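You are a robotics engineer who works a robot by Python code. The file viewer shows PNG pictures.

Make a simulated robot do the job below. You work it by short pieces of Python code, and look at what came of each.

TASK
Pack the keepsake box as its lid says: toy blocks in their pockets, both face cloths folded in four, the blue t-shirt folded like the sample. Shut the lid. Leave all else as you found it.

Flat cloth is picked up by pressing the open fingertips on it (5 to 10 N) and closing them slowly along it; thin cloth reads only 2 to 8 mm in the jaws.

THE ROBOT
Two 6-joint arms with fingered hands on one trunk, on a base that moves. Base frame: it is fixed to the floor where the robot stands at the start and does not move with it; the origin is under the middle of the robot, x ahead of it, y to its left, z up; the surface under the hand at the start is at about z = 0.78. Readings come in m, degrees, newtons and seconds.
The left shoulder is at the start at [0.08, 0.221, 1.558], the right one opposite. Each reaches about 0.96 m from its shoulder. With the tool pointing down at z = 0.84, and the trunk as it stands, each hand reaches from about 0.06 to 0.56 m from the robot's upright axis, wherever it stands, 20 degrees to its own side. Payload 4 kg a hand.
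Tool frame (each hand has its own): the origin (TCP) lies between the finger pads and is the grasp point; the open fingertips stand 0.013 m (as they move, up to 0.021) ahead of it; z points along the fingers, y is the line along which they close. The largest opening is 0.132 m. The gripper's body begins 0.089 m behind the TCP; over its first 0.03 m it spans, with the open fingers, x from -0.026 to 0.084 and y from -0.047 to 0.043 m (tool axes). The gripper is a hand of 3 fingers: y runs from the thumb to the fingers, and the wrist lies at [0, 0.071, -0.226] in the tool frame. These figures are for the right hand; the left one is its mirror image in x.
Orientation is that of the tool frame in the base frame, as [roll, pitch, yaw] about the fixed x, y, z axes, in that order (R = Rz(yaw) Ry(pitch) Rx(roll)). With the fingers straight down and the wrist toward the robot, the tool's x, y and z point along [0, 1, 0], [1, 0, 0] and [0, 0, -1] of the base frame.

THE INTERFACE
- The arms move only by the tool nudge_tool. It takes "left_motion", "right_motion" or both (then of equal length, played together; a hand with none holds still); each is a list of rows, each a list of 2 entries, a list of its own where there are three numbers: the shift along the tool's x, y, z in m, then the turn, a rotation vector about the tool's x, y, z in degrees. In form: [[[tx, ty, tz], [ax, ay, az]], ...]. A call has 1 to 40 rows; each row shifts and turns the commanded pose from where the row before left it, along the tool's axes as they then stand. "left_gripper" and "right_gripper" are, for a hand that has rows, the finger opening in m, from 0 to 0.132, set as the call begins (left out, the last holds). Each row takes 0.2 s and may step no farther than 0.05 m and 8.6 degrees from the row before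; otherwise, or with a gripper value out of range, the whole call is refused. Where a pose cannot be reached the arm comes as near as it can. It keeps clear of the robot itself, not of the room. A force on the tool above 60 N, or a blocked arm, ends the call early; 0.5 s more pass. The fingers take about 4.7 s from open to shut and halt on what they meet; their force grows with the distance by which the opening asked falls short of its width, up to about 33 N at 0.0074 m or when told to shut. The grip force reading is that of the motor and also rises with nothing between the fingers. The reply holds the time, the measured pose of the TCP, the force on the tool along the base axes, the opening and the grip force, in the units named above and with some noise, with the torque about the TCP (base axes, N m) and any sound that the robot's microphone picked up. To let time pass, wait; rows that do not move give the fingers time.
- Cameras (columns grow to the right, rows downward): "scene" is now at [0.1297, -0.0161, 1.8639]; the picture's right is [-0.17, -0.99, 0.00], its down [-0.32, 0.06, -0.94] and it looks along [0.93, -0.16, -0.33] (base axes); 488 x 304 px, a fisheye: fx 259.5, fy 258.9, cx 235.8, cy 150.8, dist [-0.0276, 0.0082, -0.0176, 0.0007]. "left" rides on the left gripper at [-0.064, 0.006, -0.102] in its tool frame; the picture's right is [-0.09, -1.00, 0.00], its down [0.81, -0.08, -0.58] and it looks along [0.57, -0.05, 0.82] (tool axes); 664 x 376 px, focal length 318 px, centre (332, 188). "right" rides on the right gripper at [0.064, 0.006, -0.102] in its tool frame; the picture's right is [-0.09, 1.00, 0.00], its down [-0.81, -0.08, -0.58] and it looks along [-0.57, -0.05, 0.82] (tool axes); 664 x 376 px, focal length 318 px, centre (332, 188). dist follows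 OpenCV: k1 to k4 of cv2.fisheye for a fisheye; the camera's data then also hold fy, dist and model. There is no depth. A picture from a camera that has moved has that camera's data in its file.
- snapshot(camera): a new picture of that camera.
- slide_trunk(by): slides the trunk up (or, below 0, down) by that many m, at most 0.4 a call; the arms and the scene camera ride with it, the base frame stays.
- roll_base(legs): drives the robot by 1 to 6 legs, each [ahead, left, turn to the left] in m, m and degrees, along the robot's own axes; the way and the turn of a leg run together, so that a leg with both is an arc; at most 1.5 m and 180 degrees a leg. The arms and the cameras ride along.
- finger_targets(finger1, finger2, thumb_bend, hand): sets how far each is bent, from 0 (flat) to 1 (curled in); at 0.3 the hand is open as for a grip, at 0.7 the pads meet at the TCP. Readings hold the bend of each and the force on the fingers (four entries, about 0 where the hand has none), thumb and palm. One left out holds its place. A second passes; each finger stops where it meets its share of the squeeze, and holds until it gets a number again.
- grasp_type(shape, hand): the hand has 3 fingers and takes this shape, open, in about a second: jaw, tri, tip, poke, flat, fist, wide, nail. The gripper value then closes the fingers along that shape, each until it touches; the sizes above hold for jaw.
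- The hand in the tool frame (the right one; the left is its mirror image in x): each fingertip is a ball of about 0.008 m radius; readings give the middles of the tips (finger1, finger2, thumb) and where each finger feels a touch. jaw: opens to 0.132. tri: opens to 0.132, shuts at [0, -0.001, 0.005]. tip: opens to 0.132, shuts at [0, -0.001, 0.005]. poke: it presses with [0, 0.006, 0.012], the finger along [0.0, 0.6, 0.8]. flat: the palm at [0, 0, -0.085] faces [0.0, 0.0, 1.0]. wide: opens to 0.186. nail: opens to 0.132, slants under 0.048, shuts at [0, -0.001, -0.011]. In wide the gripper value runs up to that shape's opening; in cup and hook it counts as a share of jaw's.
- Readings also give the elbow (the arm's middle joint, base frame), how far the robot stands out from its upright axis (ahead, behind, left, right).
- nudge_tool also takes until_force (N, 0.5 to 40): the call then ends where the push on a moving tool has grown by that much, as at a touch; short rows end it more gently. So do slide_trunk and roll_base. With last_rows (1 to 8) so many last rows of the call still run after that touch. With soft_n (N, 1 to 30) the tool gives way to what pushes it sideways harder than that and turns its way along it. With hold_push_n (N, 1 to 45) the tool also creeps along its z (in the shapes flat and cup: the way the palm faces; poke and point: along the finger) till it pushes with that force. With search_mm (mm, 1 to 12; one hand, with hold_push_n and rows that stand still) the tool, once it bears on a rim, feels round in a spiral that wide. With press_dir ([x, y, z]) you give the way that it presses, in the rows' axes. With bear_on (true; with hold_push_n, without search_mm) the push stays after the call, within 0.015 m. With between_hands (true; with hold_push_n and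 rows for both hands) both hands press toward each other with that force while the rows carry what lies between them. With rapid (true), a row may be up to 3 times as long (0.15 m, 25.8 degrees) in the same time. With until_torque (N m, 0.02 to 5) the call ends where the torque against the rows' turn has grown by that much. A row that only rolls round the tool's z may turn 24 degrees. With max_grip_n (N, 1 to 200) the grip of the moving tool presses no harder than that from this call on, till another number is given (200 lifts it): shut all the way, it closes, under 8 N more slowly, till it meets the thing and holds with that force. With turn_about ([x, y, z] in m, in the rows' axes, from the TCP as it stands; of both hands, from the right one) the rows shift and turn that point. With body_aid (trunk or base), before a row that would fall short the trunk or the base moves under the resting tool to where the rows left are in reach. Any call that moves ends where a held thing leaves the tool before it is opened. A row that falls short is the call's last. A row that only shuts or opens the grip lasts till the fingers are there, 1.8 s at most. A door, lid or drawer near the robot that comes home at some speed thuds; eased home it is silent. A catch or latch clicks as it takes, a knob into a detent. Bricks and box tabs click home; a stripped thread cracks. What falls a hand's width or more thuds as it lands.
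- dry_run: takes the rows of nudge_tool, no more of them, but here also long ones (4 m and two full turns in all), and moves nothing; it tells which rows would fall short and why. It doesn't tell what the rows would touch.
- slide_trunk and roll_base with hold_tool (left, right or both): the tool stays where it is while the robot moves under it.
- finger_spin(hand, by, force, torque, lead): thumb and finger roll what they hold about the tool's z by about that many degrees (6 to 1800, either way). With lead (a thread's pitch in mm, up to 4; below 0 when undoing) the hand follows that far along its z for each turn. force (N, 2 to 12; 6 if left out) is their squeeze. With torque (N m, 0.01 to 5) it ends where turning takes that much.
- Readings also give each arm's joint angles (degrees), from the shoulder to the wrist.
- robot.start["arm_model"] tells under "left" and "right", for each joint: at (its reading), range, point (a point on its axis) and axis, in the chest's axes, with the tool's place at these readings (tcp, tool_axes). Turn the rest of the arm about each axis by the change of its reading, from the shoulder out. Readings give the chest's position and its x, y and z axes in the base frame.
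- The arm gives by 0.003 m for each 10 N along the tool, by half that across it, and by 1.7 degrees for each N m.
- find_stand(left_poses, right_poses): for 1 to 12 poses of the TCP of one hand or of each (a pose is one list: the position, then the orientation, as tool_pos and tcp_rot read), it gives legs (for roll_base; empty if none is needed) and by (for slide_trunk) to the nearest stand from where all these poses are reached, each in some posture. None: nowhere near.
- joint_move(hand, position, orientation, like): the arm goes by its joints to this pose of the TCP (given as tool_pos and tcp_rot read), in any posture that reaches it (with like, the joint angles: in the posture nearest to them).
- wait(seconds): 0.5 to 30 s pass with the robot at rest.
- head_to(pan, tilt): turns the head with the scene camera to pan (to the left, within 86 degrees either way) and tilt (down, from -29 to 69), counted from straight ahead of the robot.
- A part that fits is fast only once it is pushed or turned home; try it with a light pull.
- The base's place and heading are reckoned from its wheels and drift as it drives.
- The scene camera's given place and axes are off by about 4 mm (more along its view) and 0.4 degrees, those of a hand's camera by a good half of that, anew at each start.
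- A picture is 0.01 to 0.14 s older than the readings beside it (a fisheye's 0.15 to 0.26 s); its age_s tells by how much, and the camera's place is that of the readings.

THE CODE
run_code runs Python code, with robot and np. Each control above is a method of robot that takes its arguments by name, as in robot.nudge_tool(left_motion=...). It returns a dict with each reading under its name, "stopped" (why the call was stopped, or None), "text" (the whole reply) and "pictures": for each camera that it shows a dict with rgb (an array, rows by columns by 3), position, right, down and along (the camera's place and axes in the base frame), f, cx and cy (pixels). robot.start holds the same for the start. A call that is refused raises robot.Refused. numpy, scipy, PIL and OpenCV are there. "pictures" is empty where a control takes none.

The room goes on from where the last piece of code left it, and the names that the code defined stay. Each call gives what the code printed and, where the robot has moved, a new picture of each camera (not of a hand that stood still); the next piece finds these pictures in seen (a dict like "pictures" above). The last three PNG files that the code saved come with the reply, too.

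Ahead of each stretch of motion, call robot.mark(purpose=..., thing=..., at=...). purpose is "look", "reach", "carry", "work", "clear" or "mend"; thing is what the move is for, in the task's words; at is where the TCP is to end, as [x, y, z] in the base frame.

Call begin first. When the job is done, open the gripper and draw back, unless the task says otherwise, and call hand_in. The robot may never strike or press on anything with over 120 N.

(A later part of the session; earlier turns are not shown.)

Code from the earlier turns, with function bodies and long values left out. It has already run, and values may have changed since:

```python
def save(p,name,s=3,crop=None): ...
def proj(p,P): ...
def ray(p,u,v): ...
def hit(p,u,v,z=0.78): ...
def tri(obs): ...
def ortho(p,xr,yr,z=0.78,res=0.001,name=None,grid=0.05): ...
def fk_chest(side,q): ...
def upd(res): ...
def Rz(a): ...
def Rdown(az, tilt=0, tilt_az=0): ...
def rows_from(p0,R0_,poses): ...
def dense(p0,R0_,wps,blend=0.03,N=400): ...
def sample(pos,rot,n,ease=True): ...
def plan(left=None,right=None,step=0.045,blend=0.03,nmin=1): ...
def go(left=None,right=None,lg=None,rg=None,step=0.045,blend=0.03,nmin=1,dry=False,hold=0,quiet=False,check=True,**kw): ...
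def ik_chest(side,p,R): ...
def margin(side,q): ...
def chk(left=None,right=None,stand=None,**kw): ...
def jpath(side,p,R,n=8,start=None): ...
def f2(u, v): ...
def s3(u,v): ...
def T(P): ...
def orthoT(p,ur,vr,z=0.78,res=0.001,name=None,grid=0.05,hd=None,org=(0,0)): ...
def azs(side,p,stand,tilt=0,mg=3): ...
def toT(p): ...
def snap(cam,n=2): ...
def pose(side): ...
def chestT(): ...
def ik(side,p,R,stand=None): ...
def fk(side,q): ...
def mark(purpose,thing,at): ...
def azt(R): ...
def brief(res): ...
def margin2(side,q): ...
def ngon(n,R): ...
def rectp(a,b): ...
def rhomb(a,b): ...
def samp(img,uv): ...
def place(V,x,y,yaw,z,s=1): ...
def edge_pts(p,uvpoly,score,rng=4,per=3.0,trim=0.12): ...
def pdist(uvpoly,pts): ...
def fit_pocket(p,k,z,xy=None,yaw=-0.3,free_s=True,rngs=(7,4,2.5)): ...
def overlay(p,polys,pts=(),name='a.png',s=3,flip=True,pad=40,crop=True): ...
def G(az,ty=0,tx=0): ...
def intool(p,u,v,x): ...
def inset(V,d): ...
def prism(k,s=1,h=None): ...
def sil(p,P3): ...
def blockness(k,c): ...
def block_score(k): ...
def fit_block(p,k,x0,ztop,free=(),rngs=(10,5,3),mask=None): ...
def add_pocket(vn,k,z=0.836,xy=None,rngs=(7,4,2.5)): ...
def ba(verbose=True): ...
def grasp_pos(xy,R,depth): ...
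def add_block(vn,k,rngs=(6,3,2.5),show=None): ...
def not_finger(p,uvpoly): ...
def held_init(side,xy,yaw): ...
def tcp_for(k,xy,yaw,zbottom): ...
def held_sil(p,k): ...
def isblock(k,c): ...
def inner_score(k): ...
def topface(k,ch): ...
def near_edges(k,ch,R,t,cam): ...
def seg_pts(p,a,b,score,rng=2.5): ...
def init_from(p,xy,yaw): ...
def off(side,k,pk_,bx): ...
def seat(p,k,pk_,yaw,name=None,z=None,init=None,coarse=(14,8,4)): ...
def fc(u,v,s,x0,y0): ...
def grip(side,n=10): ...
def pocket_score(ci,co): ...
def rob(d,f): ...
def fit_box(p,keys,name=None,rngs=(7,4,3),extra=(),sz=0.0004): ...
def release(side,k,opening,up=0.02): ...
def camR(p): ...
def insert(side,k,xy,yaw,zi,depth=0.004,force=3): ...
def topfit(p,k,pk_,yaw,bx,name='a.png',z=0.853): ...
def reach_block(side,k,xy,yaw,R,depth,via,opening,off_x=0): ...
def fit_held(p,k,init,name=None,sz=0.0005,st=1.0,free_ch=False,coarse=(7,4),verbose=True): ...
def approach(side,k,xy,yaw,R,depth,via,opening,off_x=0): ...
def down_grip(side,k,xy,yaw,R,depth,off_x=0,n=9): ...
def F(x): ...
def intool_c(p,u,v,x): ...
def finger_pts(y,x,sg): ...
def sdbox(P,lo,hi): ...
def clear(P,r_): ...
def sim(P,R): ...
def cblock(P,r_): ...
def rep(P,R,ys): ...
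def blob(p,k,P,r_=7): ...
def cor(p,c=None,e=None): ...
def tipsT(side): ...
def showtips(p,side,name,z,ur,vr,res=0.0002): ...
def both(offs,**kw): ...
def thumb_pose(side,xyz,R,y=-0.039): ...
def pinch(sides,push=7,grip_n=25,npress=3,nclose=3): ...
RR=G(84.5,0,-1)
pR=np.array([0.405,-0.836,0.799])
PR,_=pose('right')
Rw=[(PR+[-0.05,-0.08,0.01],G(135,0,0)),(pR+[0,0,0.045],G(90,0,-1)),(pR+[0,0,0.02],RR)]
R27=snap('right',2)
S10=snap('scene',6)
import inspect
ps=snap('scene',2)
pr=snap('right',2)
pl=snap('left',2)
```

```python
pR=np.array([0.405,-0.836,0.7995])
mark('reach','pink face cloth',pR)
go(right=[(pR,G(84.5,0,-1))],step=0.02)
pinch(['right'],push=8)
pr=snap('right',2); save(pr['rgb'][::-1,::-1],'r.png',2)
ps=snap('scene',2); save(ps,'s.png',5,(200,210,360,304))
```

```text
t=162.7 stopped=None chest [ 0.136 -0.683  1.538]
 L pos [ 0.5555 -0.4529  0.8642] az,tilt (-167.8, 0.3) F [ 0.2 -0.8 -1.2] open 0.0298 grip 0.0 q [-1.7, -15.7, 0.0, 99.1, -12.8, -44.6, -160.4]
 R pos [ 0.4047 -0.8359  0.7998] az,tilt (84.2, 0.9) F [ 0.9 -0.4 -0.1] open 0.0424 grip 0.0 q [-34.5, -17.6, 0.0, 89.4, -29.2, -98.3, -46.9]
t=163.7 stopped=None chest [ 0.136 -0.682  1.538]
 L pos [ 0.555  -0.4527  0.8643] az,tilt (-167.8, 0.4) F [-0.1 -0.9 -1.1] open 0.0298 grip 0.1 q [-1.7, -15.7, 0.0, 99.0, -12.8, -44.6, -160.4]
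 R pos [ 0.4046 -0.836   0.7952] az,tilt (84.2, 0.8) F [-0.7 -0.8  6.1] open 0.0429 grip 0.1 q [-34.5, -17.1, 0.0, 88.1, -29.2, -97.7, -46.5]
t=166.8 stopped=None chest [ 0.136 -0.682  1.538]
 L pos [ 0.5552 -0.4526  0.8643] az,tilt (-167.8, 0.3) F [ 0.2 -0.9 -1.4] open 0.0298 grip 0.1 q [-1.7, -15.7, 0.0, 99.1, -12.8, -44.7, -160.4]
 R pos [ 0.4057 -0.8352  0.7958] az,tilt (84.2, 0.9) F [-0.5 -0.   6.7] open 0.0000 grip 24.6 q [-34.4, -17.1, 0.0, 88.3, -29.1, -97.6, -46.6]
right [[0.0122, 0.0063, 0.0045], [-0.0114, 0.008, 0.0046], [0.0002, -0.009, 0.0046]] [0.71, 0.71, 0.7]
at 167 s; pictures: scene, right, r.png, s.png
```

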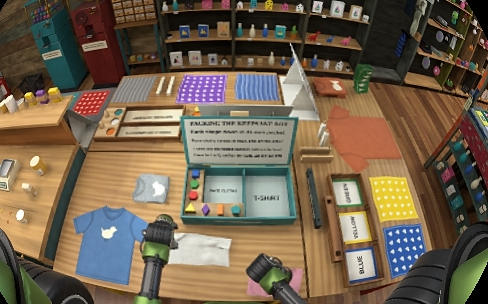

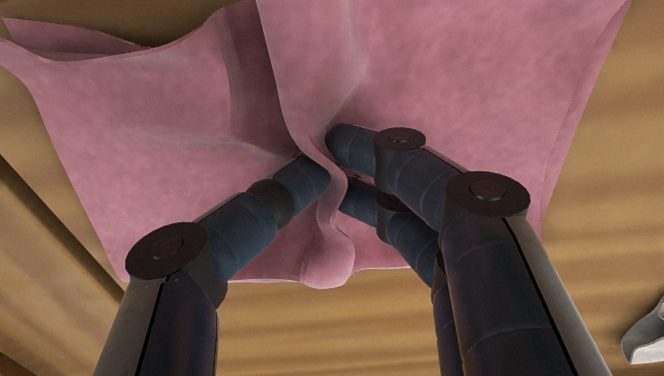

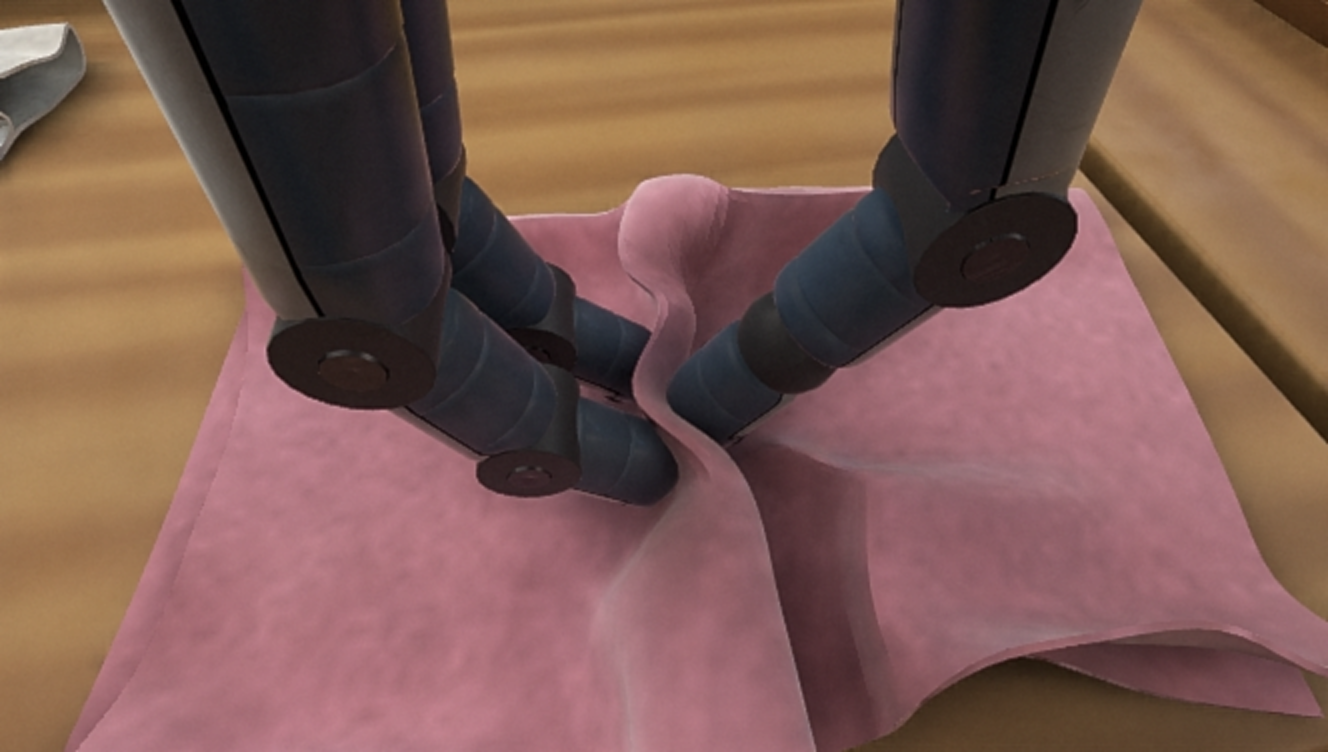

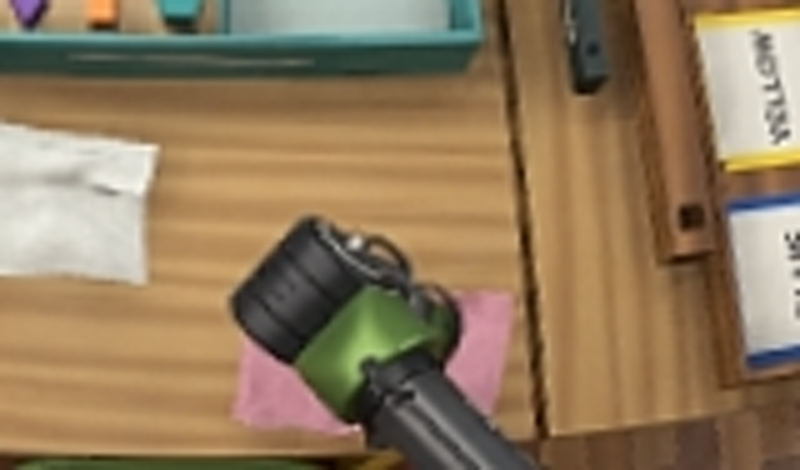

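```python
P,R=pose('right')
path=[(P+[0.003,0,0.06],G(84.5)),(P+[0.02,0.0,0.125],G(90)),(P+[0.07,0.02,0.16],G(125))]
chk(right=path,step=0.025)
for st in [(0.136,-0.682,0.5,1.538),(0.136,-0.682,0.5,1.48),(0.136,-0.682,0.5,1.42),(0.136,-0.682,0.5,1.36)]:
    out=[]
    for p,Rr in [((0.70,-0.638,0.96),G(180)),((0.78,-0.638,0.90),G(180,0,15)),((0.855,-0.638,0.82),G(180,0,25)),((0.855,-0.638,0.82),G(180,0,35)),((0.81,-0.75,0.95),G(90)),((0.81,-0.58,0.82),G(90)),((0.81,-0.58,0.82),G(90,-15)),((0.81,-0.58,0.82),G(90,-25))]:
        q=ik('right',p,Rr,st); out.append(None if q is None else (int(margin('right',q)),int(q[3]),int(q[5])))
    print(st,out)
print(G(180,0,25).apply([0,0,1]),G(90,-15).apply([0,0,1]))
```

```text
right margins [15, 12, 8, 6, 4, 3, 5, 6, 8, 10, 12, 15, 17, 19, 19] end [-33. -18.   0. 116. -40. -95. -97.]
(0.136, -0.682, 0.5, 1.538) [(29, 77, -61), (50, 52, -35), None, None, None, None, None, None]
(0.136, -0.682, 0.5, 1.48) [(25, 86, -70), (39, 67, -44), None, None, (17, 34, -97), None, None, None]
(0.136, -0.682, 0.5, 1.42) [(21, 93, -79), (31, 77, -52), (40, 42, -28), (40, 42, -29), (8, 49, -106), None, None, None]
(0.136, -0.682, 0.5, 1.36) [(18, 99, -87), (25, 86, -60), (47, 59, -35), (58, 60, -31), (1, 57, -113), None, None, (13, 15, -84)]
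[ 0.42261826 -0.         -0.90630779] [ 0.25881905 -0.         -0.96592583]
at 167 s; pictures: none, as the robot has not moved
```

```python
P,R=pose('right')
path=[(P+[0.002,0,0.05],G(85)),(P+[0.012,0.0,0.11],G(93)),(P+[0.06,0.015,0.155],G(120)),(np.array([0.53,-0.77,0.965]),G(160))]
chk(right=path,step=0.02)
mark('carry','pink face cloth',path[-1][0])
go(right=path,step=0.02)
pr=snap('right',2); save(pr['rgb'][::-1,::-1],'r.png',2)
pl=snap('left',2); save(pl['rgb'][::-1,::-1],'l.png',2)
ps=snap('scene',2); save(ps,'s.png',5,(170,160,330,304))
```

```text
right margins [16, 12, 10, 8, 7, 6, 7, 8, 10, 11, 13, 14, 16, 17, 19, 21, 23, 25, 27, 29, 31, 32, 33, 33, 33, 33] end [ -32.  -13.    0.  113.  -31.  -76. -127.]
t=172.5 stopped=None chest [ 0.137 -0.682  1.538]
 L pos [ 0.5556 -0.4528  0.864 ] az,tilt (-167.8, 0.3) F [ 0.1 -0.9 -1.3] open 0.0298 grip 0.1 q [-1.7, -15.7, 0.0, 99.1, -12.8, -44.6, -160.4]
 R pos [ 0.5292 -0.7704  0.9614] az,tilt (159.9, 0.1) F [ 0.1 -0.1 -0.1] open 0.0000 grip 24.8 q [-32.5, -13.7, 0.0, 113.7, -32.0, -75.4, -125.9]
at 173 s; pictures: scene, right, r.png, l.png, s.png
```

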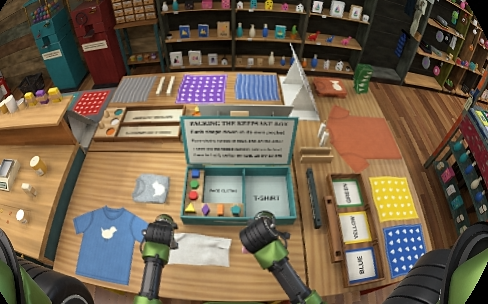

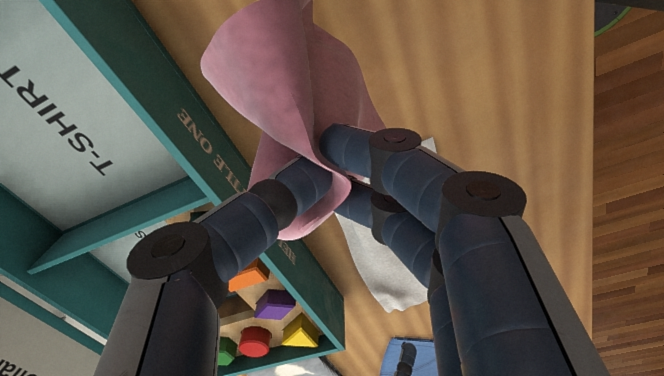

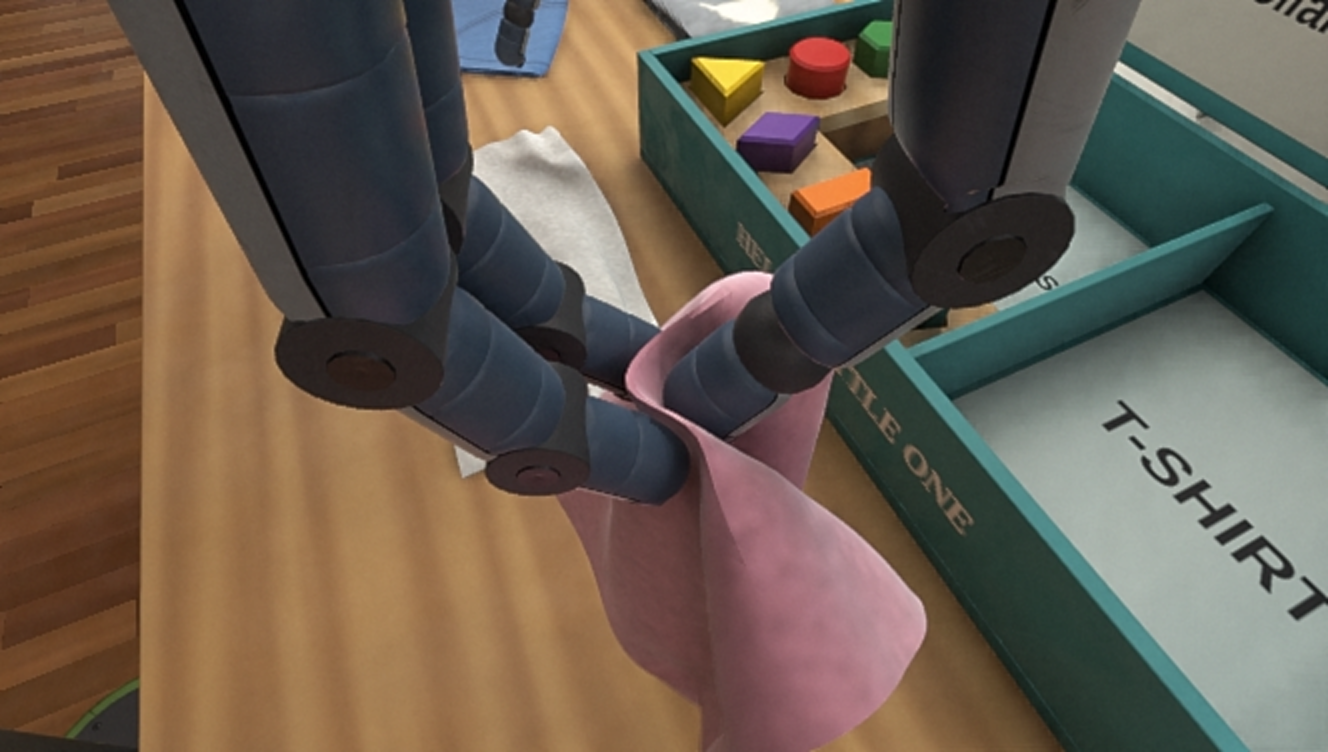

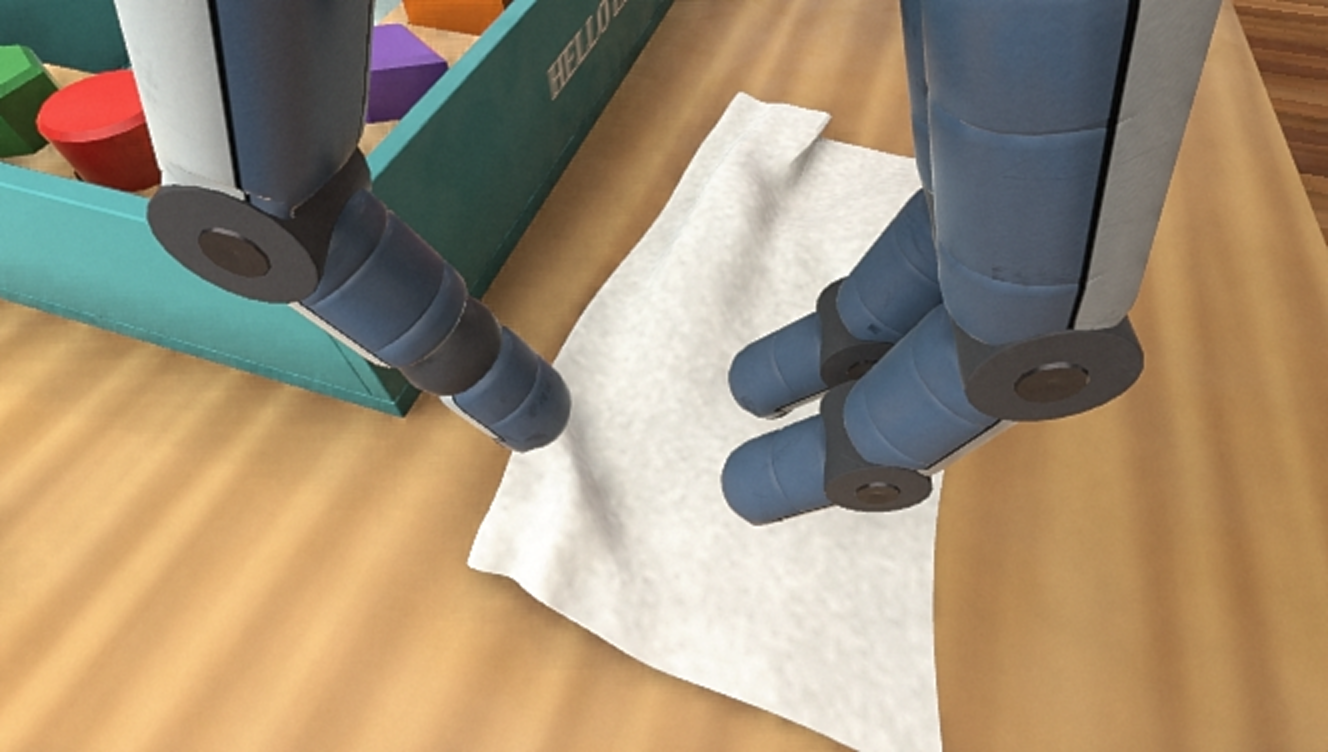

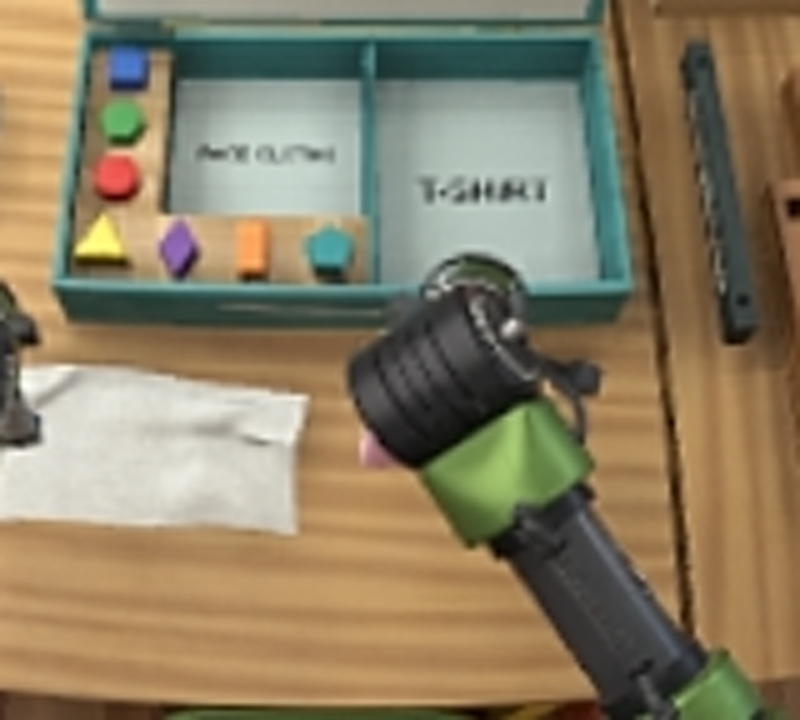

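```python
print(G(-168,30).apply([0,0,1]),G(-168,-30).apply([0,0,1]))
Lp=[(np.array([0.60,-0.40,0.92]),G(-175,35))]
Rp=[(np.array([0.575,-0.638,0.96]),G(180))]
st=(0.136,-0.682,0.5,1.42)
chk(Lp,Rp); chk(Lp,Rp,stand=st)
```

```text
[ 0.10395585 -0.4890738  -0.8660254 ] [-0.10395585  0.4890738  -0.8660254 ]
left margins [3, -5, 5, 12, 15, 17] end [ 31.  -3.   0.  90.  48. -65. 155.]
right margins [35, 38, 41, 39, 37, 36] end [ -42.    2.    0.   98.  -27.  -70. -135.]
left margins [2, -5, -4, 0, 1, 2] end [ 30.  -3.   0. 109.  43. -79. 170.]
right margins [19, 22, 24, 25, 26, 27] end [ -42.    6.    0.  113.  -25.  -88. -144.]
at 173 s; pictures: none, as the robot has not moved
```

```python
for p,az,ty in [((0.60,-0.40,0.92),-150,35),((0.60,-0.40,0.92),-140,35),((0.56,-0.42,0.92),-150,35),((0.56,-0.42,0.92),-140,30),((0.54,-0.42,0.93),-145,30)]:
    Lp=[(np.array(p),G(az,ty))]
    print(p,az,ty); chk(Lp); chk(Lp,stand=st)
```

```text
(0.6, -0.4, 0.92) -150 35
left margins [8, 3, -1, -5, -7, -7] end [ 27. -12.   0.  99.  35. -46. 180.]
left margins [6, 4, 4, 3, 4, 4] end [  27.  -12.    0.  118.   27.  -63. -167.]
(0.6, -0.4, 0.92) -140 35
left margins [11, 9, 8, 8, 8, 8, 8] end [  24.  -15.    0.  101.   24.  -39. -163.]
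left margins [7, 8, 10, 12, 14, 17, 18] end [  24.  -15.    0.  121.   17.  -57. -154.]
(0.56, -0.42, 0.92) -150 35
left margins [9, 4, 0, -5, -7, -6] end [ 28. -19.   0. 104.  36. -45. 179.]
left margins [6, 5, 4, 4, 4, 4] end [  27.  -19.    0.  124.   28.  -61. -168.]
(0.56, -0.42, 0.92) -140 30
left margins [12, 12, 13, 14, 15, 15, 16] end [  20.  -22.    0.  108.   13.  -39. -156.]
left margins [8, 10, 13, 15, 18, 20, 19] end [  19.  -21.    0.  127.    9.  -58. -150.]
(0.54, -0.42, 0.93) -145 30
left margins [11, 9, 7, 5, 4, 3] end [  24.  -23.    0.  111.   22.  -43. -168.]
left margins [7, 8, 10, 11, 12, 12] end [  23.  -23.    0.  130.   17.  -62. -159.]
at 173 s; pictures: none, as the robot has not moved
```

```python
Lp=[(np.array([0.56,-0.42,0.92]),G(-142,30))]
Rp=[(np.array([0.575,-0.638,0.96]),G(180))]
mark('carry','pink face cloth',Rp[-1][0])
go(Lp,Rp,step=0.025)
res=upd(robot.slide_trunk(by=-0.118,hold_tool='both')); brief(res)
pr=snap('right',2); save(pr['rgb'][::-1,::-1],'r.png',2)
pl=snap('left',2); save(pl['rgb'][::-1,::-1],'l.png',2)
```

```text
t=175.3 stopped=None chest [ 0.137 -0.682  1.538]
 L pos [ 0.5602 -0.42    0.9201] az,tilt (-142.3, 29.9) F [ 1.3 -0.1  1.4] open 0.0298 grip 0.0 q [21.4, -21.7, 0.0, 108.0, 17.0, -39.8, -161.2]
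 R pos [ 0.5752 -0.6377  0.9601] az,tilt (180.0, 0.1) F [ 0.3 -1.2 -0.4] open 0.0000 grip 25.3 q [-42.5, 1.5, 0.0, 98.4, -27.5, -70.6, -134.9]
t=177.9 stopped=None chest [ 0.137 -0.682  1.42 ]
 L pos [ 0.5599 -0.4199  0.9204] az,tilt (-142.3, 29.9) F [ 1.1 -0.5  2.1] open 0.0298 grip 0.0 q [21.4, -21.7, 0.0, 127.9, 12.6, -59.0, -154.6]
 R pos [ 0.5751 -0.6376  0.9608] az,tilt (179.9, 0.0) F [ 0.2 -0.6 -0.4] open 0.0000 grip 24.3 q [-42.5, 5.7, 0.0, 114.0, -25.9, -88.1, -143.8]
at 178 s; pictures: scene, right, left, r.png, l.png
```

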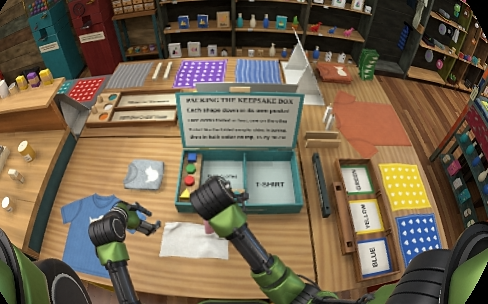

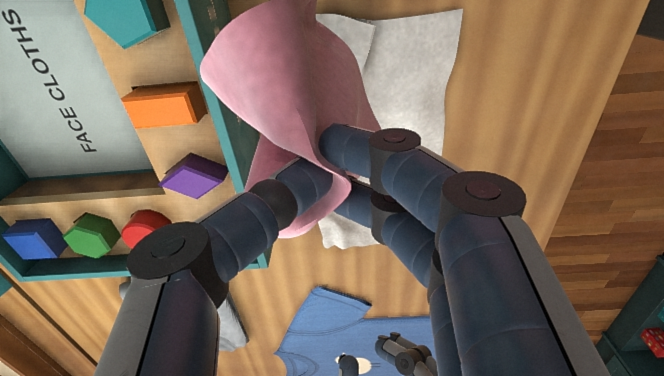

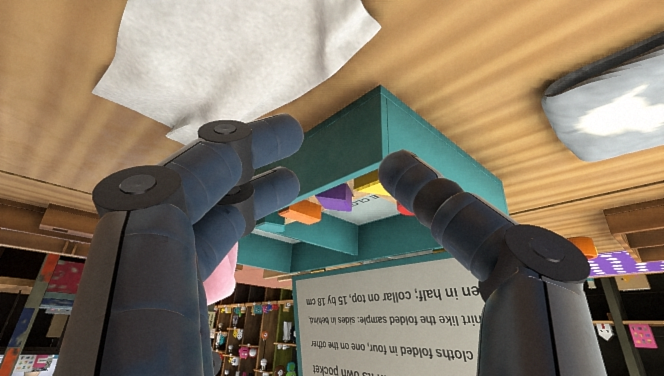

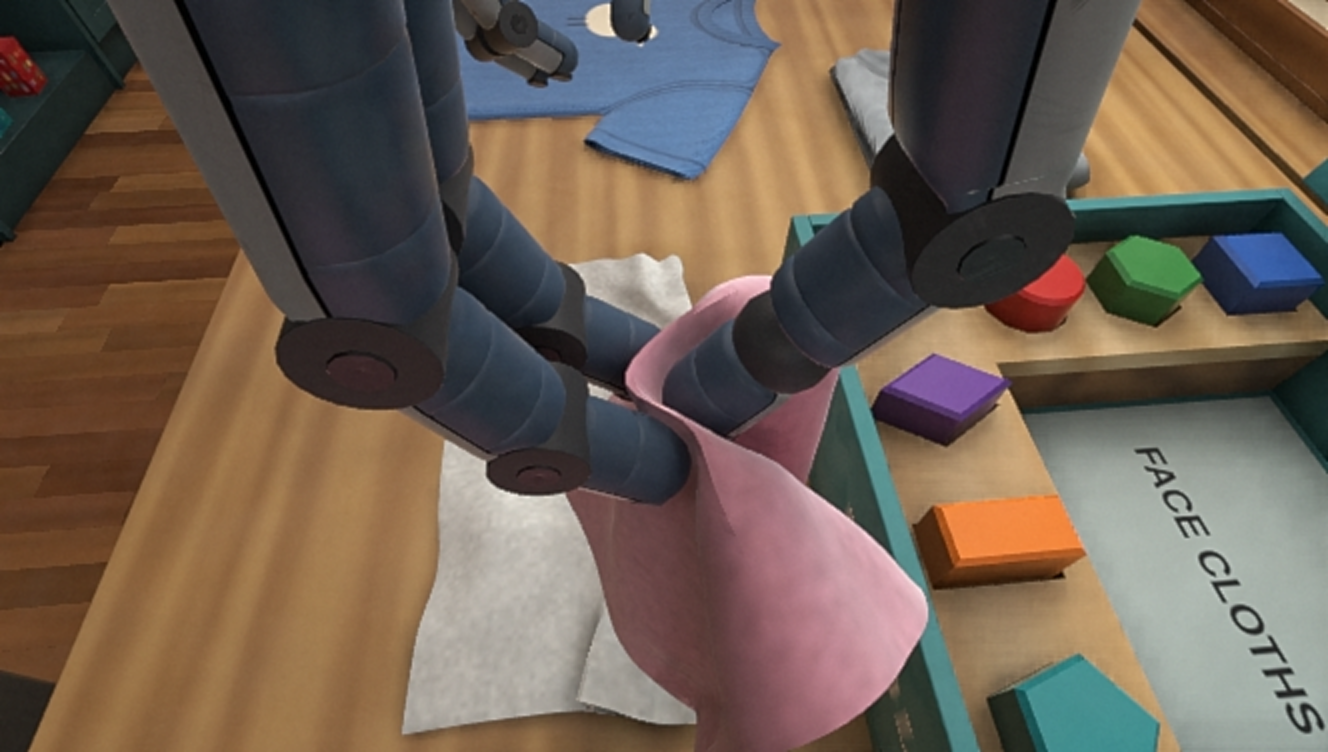

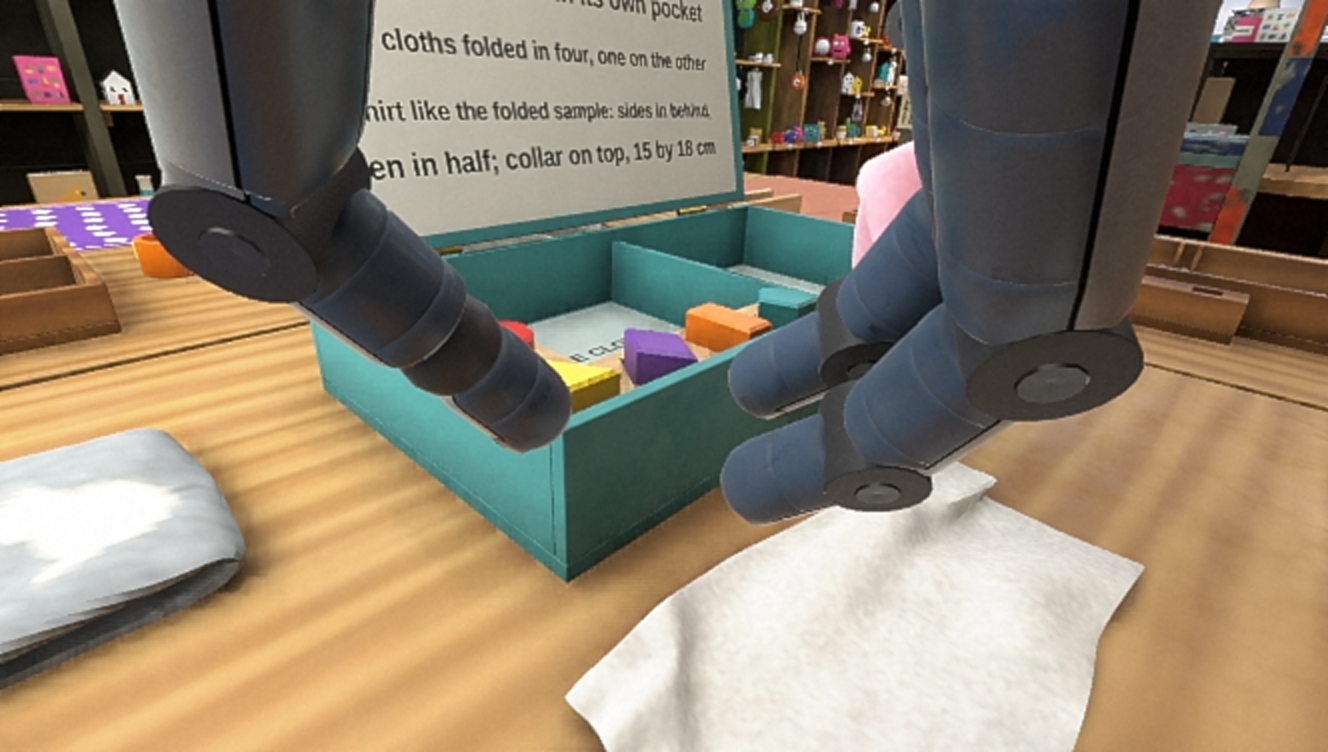

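```python
Rp=[(np.array([0.625,-0.638,0.965]),G(180))]
mark('carry','pink face cloth',Rp[-1][0])
go(right=Rp,step=0.02)
pr=snap('right',2); save(pr['rgb'][::-1,::-1],'r.png',2)
pl=snap('left',2); save(pl['rgb'][::-1,::-1],'l.png',4,(280,20,520,230))
```

```text
t=179.1 stopped=None chest [ 0.137 -0.682  1.42 ]
 L pos [ 0.5599 -0.4198  0.92  ] az,tilt (-142.3, 29.9) F [ 1.5 -0.4  2.2] open 0.0298 grip 0.1 q [21.4, -21.8, 0.0, 127.9, 12.6, -59.0, -154.6]
 R pos [ 0.6245 -0.6378  0.9645] az,tilt (179.9, 0.1) F [ 0.2 -0.7 -0.2] open 0.0000 grip 25.4 q [-38.0, 11.3, 0.0, 107.5, -23.5, -85.7, -147.0]
at 179 s; pictures: scene, right, r.png, l.png
```

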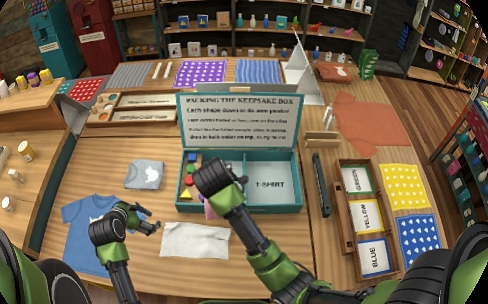

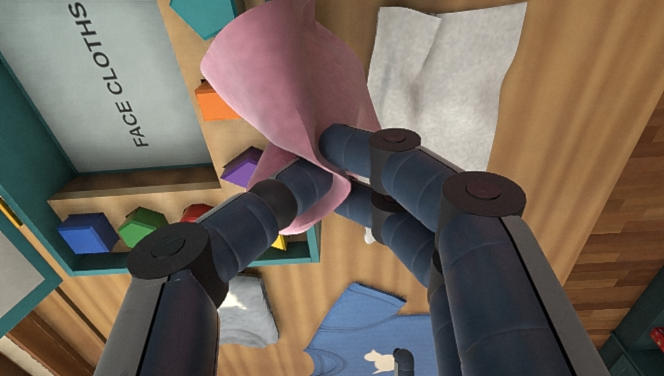

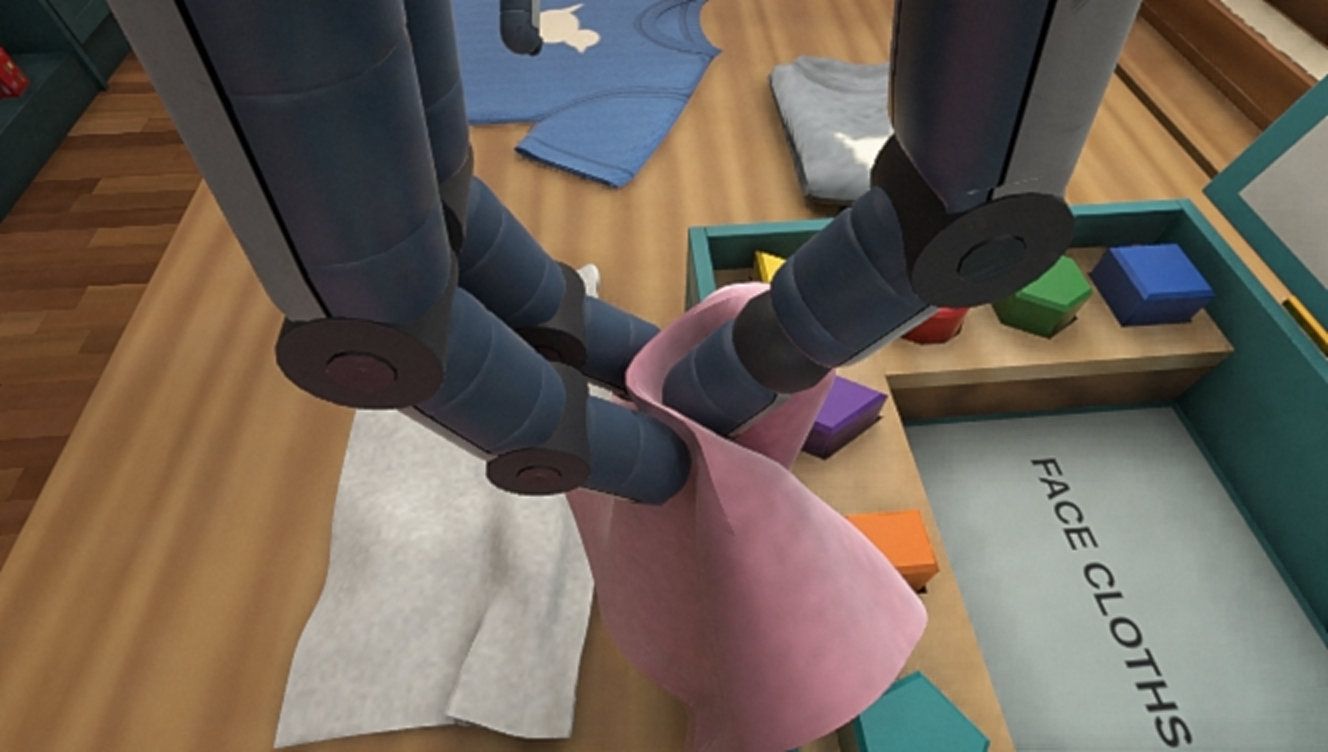

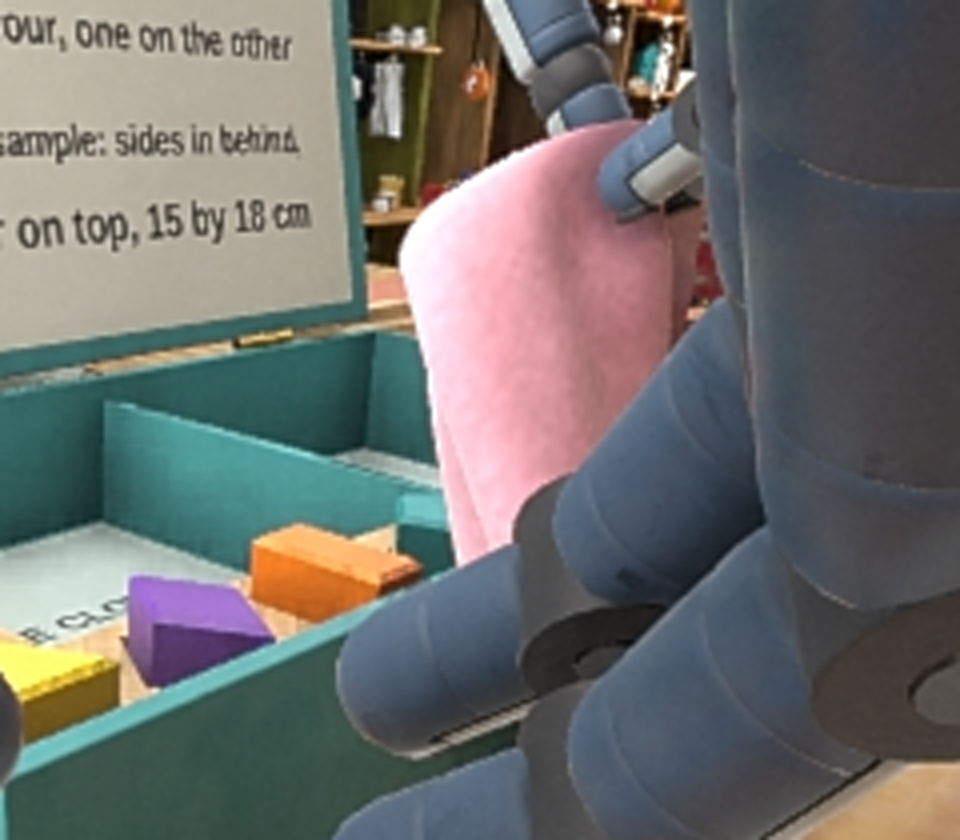

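```python
Rp=[(np.array([0.70,-0.638,0.935]),G(180,0,8)),(np.array([0.78,-0.638,0.885]),G(180,0,20))]
mark('carry','pink face cloth',[0.855,-0.638,0.82])
go(right=Rp,step=0.018)
pr=snap('right',2); save(pr['rgb'][::-1,::-1],'r.png',2)
pl=snap('left',2); save(pl['rgb'][::-1,::-1],'l.png',4,(220,20,480,230))
```

```text
t=182.1 stopped=None chest [ 0.137 -0.682  1.42 ]
 L pos [ 0.5599 -0.4198  0.92  ] az,tilt (-142.3, 29.9) F [ 1.3 -0.3  2. ] open 0.0298 grip 0.2 q [21.4, -21.8, 0.0, 127.9, 12.7, -58.9, -154.6]
 R pos [ 0.7801 -0.6367  0.8848] az,tilt (-179.9, 20.0) F [-0.5 -1.4 -0.5] open 0.0000 grip 24.9 q [-32.2, 18.0, 0.0, 78.1, -38.9, -47.3, -133.8]
at 182 s; pictures: scene, right, r.png, l.png
```

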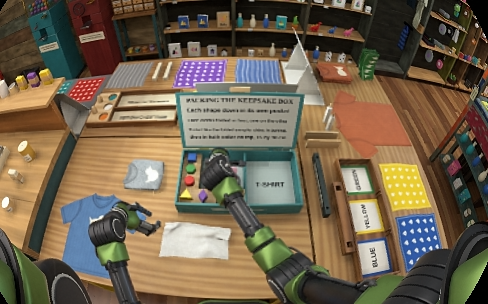

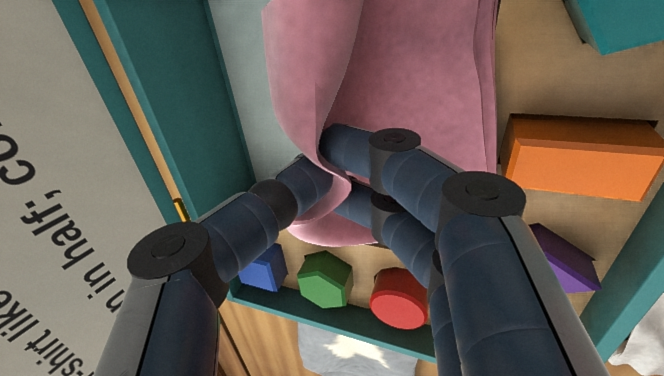

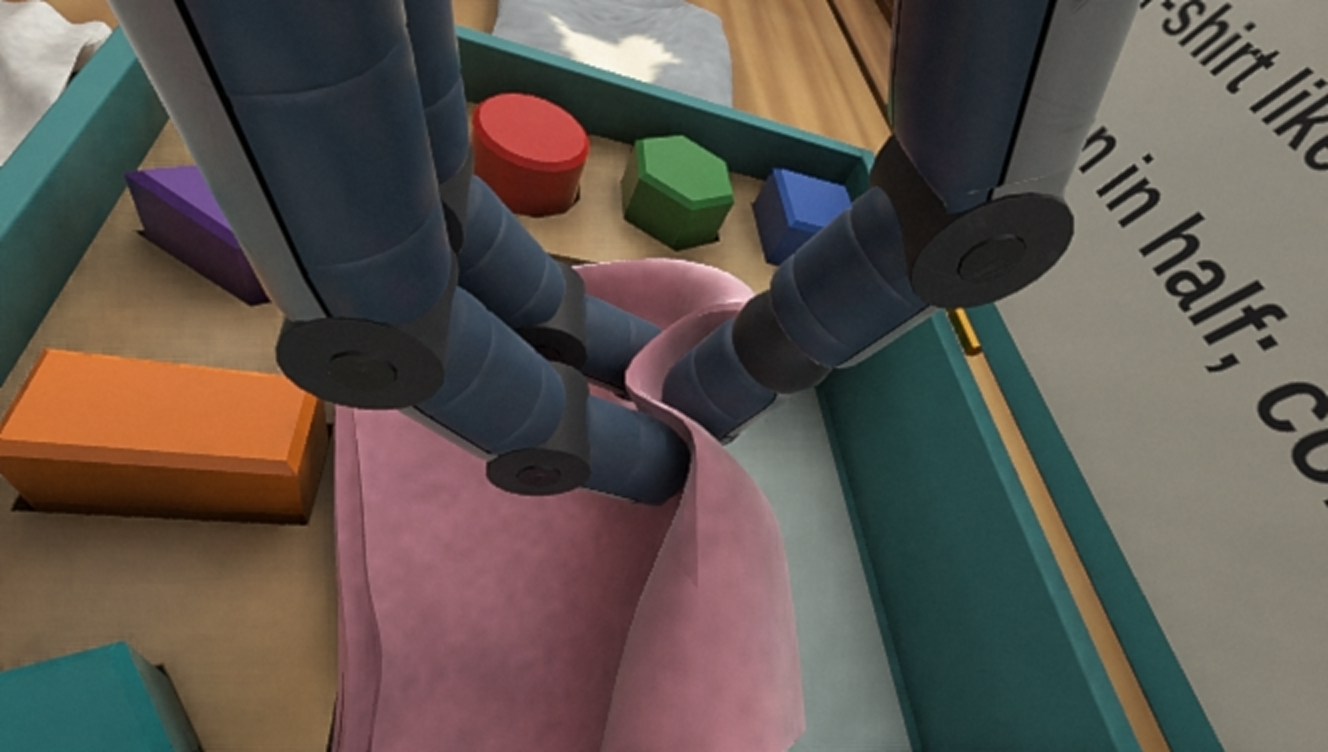

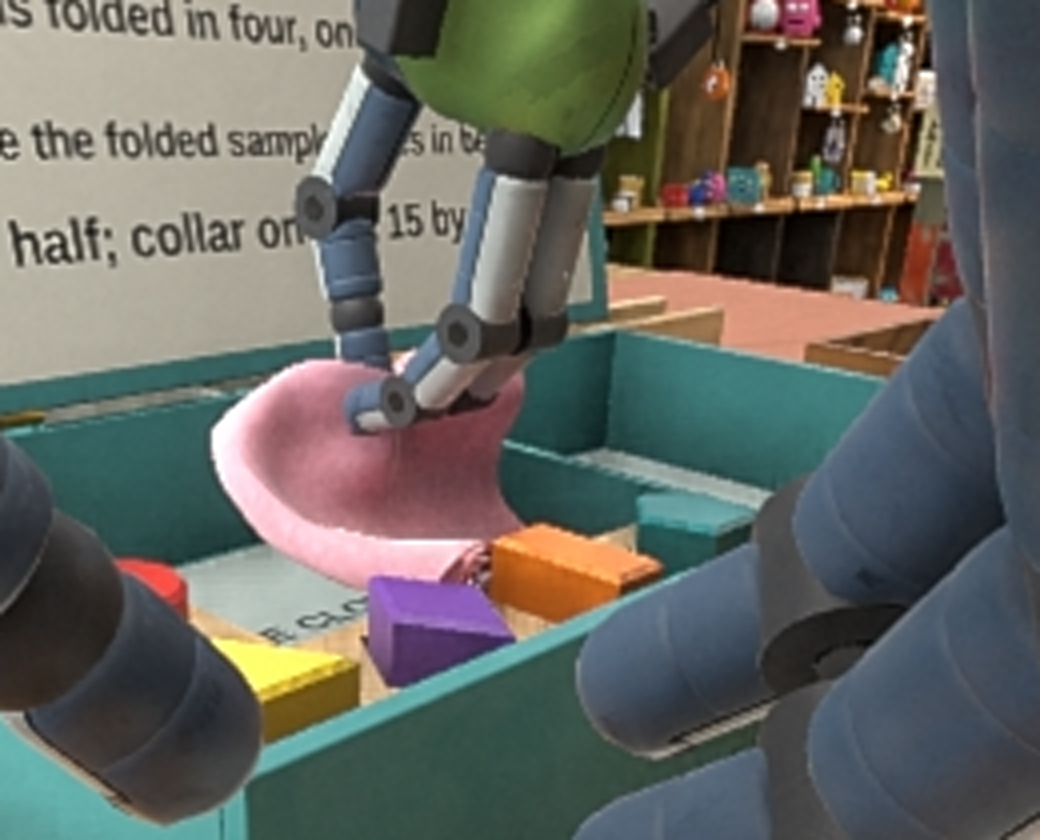

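```python
Rp=[(np.array([0.815,-0.639,0.843]),G(180,0,21)),(np.array([0.838,-0.639,0.819]),G(180,0,22)),(np.array([0.856,-0.639,0.812]),G(180,0,22))]
go(right=Rp,step=0.01,blend=0.015,until_force=5)
pr=snap('right',2); save(pr['rgb'][::-1,::-1],'r.png',2)
pl=snap('left',2); save(pl['rgb'][::-1,::-1],'l.png',4,(220,20,480,230))
```

```text
t=187.1 stopped=None chest [ 0.137 -0.682  1.42 ]
 L pos [ 0.5596 -0.4198  0.92  ] az,tilt (-142.3, 29.9) F [ 1.1 -0.3  2.3] open 0.0298 grip 0.0 q [21.4, -21.8, 0.0, 127.9, 12.7, -58.9, -154.6]
 R pos [ 0.8559 -0.639   0.8129] az,tilt (-179.7, 22.1) F [-3.5 -1.3  2.6] open 0.0000 grip 25.1 q [-28.2, 33.2, 0.0, 40.8, -60.7, -28.6, -108.7]
at 187 s; pictures: scene, right, r.png, l.png
```

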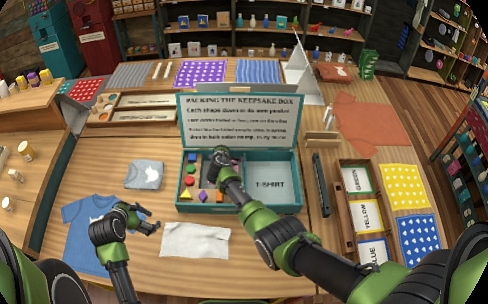

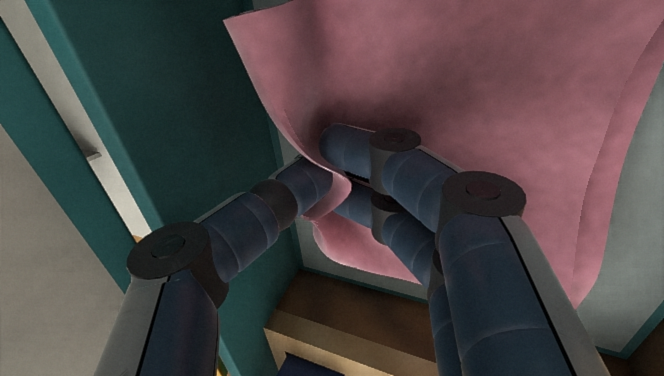

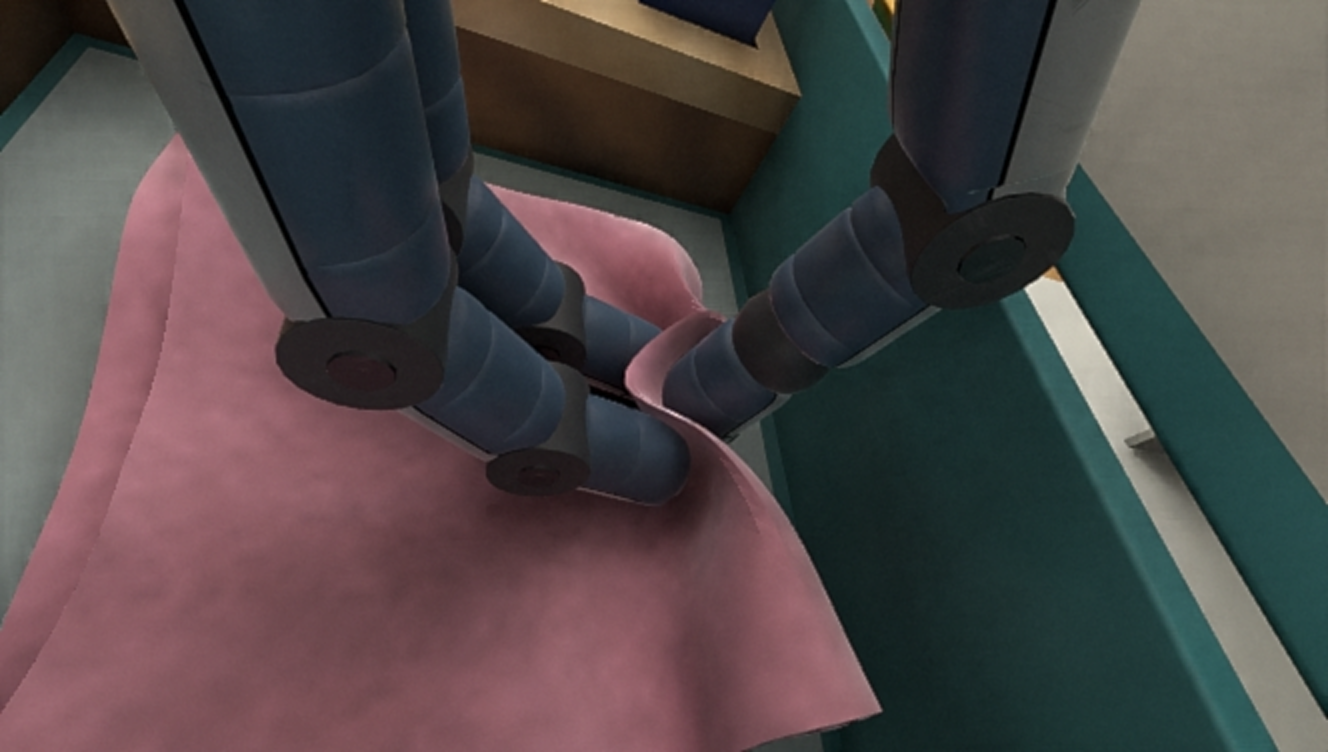

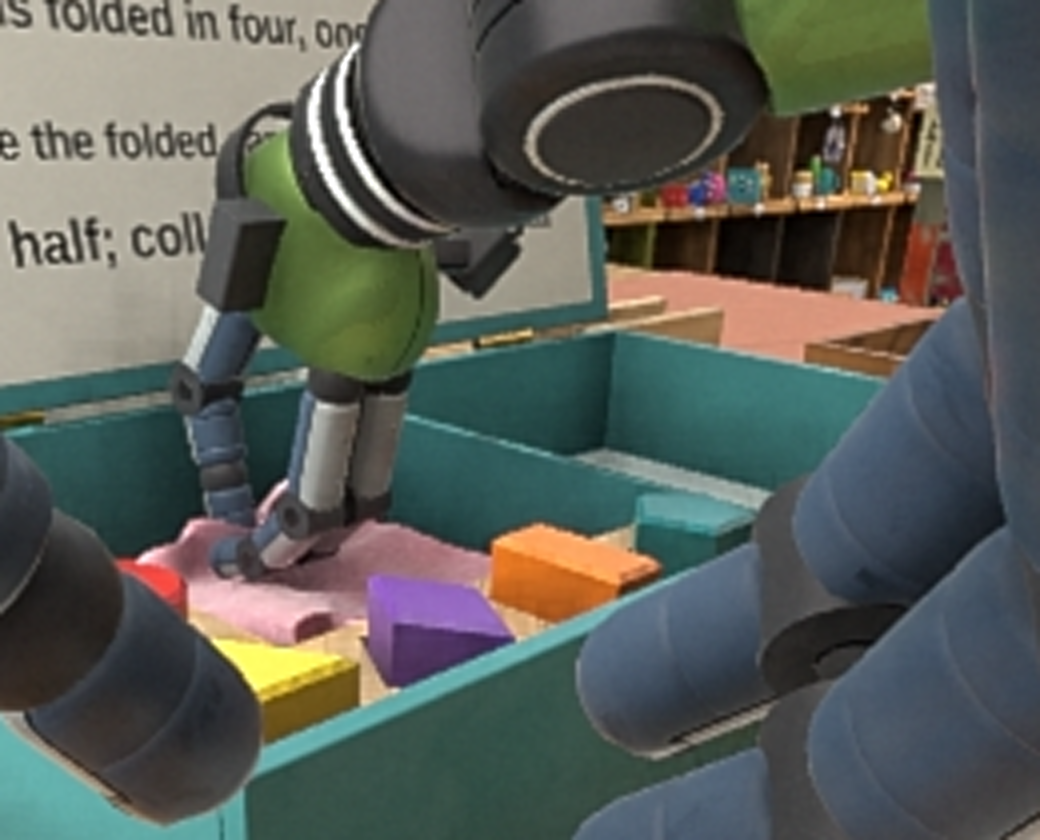

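```python
P,R=pose('right')
mark('clear','pink face cloth',[0.80,-0.66,0.93])
go(right=[(P+[-0.005,0,0.0],R)],rg=0.018,hold=4)
pr0=snap('right',1); save(pr0['rgb'][::-1,::-1],'r0.png',2)
P,R=pose('right')
go(right=[(P+[0,0,0.035],R),(np.array([0.80,-0.655,0.93]),G(175,0,8))],step=0.02,blend=0.02)
pr=snap('right',2); save(pr['rgb'][::-1,::-1],'r.png',2)
ortho(cor(pr),(0.70,0.92),(-0.75,-0.52),0.795,0.0003,'o.png',0.02);
```

```text
t=188.7 stopped=None chest [ 0.137 -0.682  1.42 ]
 L pos [ 0.5598 -0.4197  0.9199] az,tilt (-142.3, 29.9) F [ 1.3 -0.3  2.2] open 0.0298 grip 0.1 q [21.5, -21.9, 0.0, 127.9, 12.7, -58.9, -154.6]
 R pos [ 0.8516 -0.6394  0.8125] az,tilt (-179.7, 22.1) F [ 0.9 -1.1  2. ] open 0.0181 grip 0.0 q [-28.4, 32.0, 0.0, 42.8, -59.7, -29.2, -109.8]
t=190.9 stopped=None chest [ 0.138 -0.682  1.42 ]
 L pos [ 0.5599 -0.4198  0.9199] az,tilt (-142.3, 29.9) F [ 0.9 -0.6  2.5] open 0.0298 grip 0.2 q [21.5, -21.8, 0.0, 127.9, 12.7, -58.9, -154.6]
 R pos [ 0.7996 -0.6546  0.9298] az,tilt (175.0, 8.2) F [-0.1 -1.1  0.1] open 0.0179 grip 0.0 q [-28.0, 26.8, 0.0, 76.5, -27.2, -62.9, -143.3]
at 191 s; pictures: scene, right, r0.png, r.png, o.png
```

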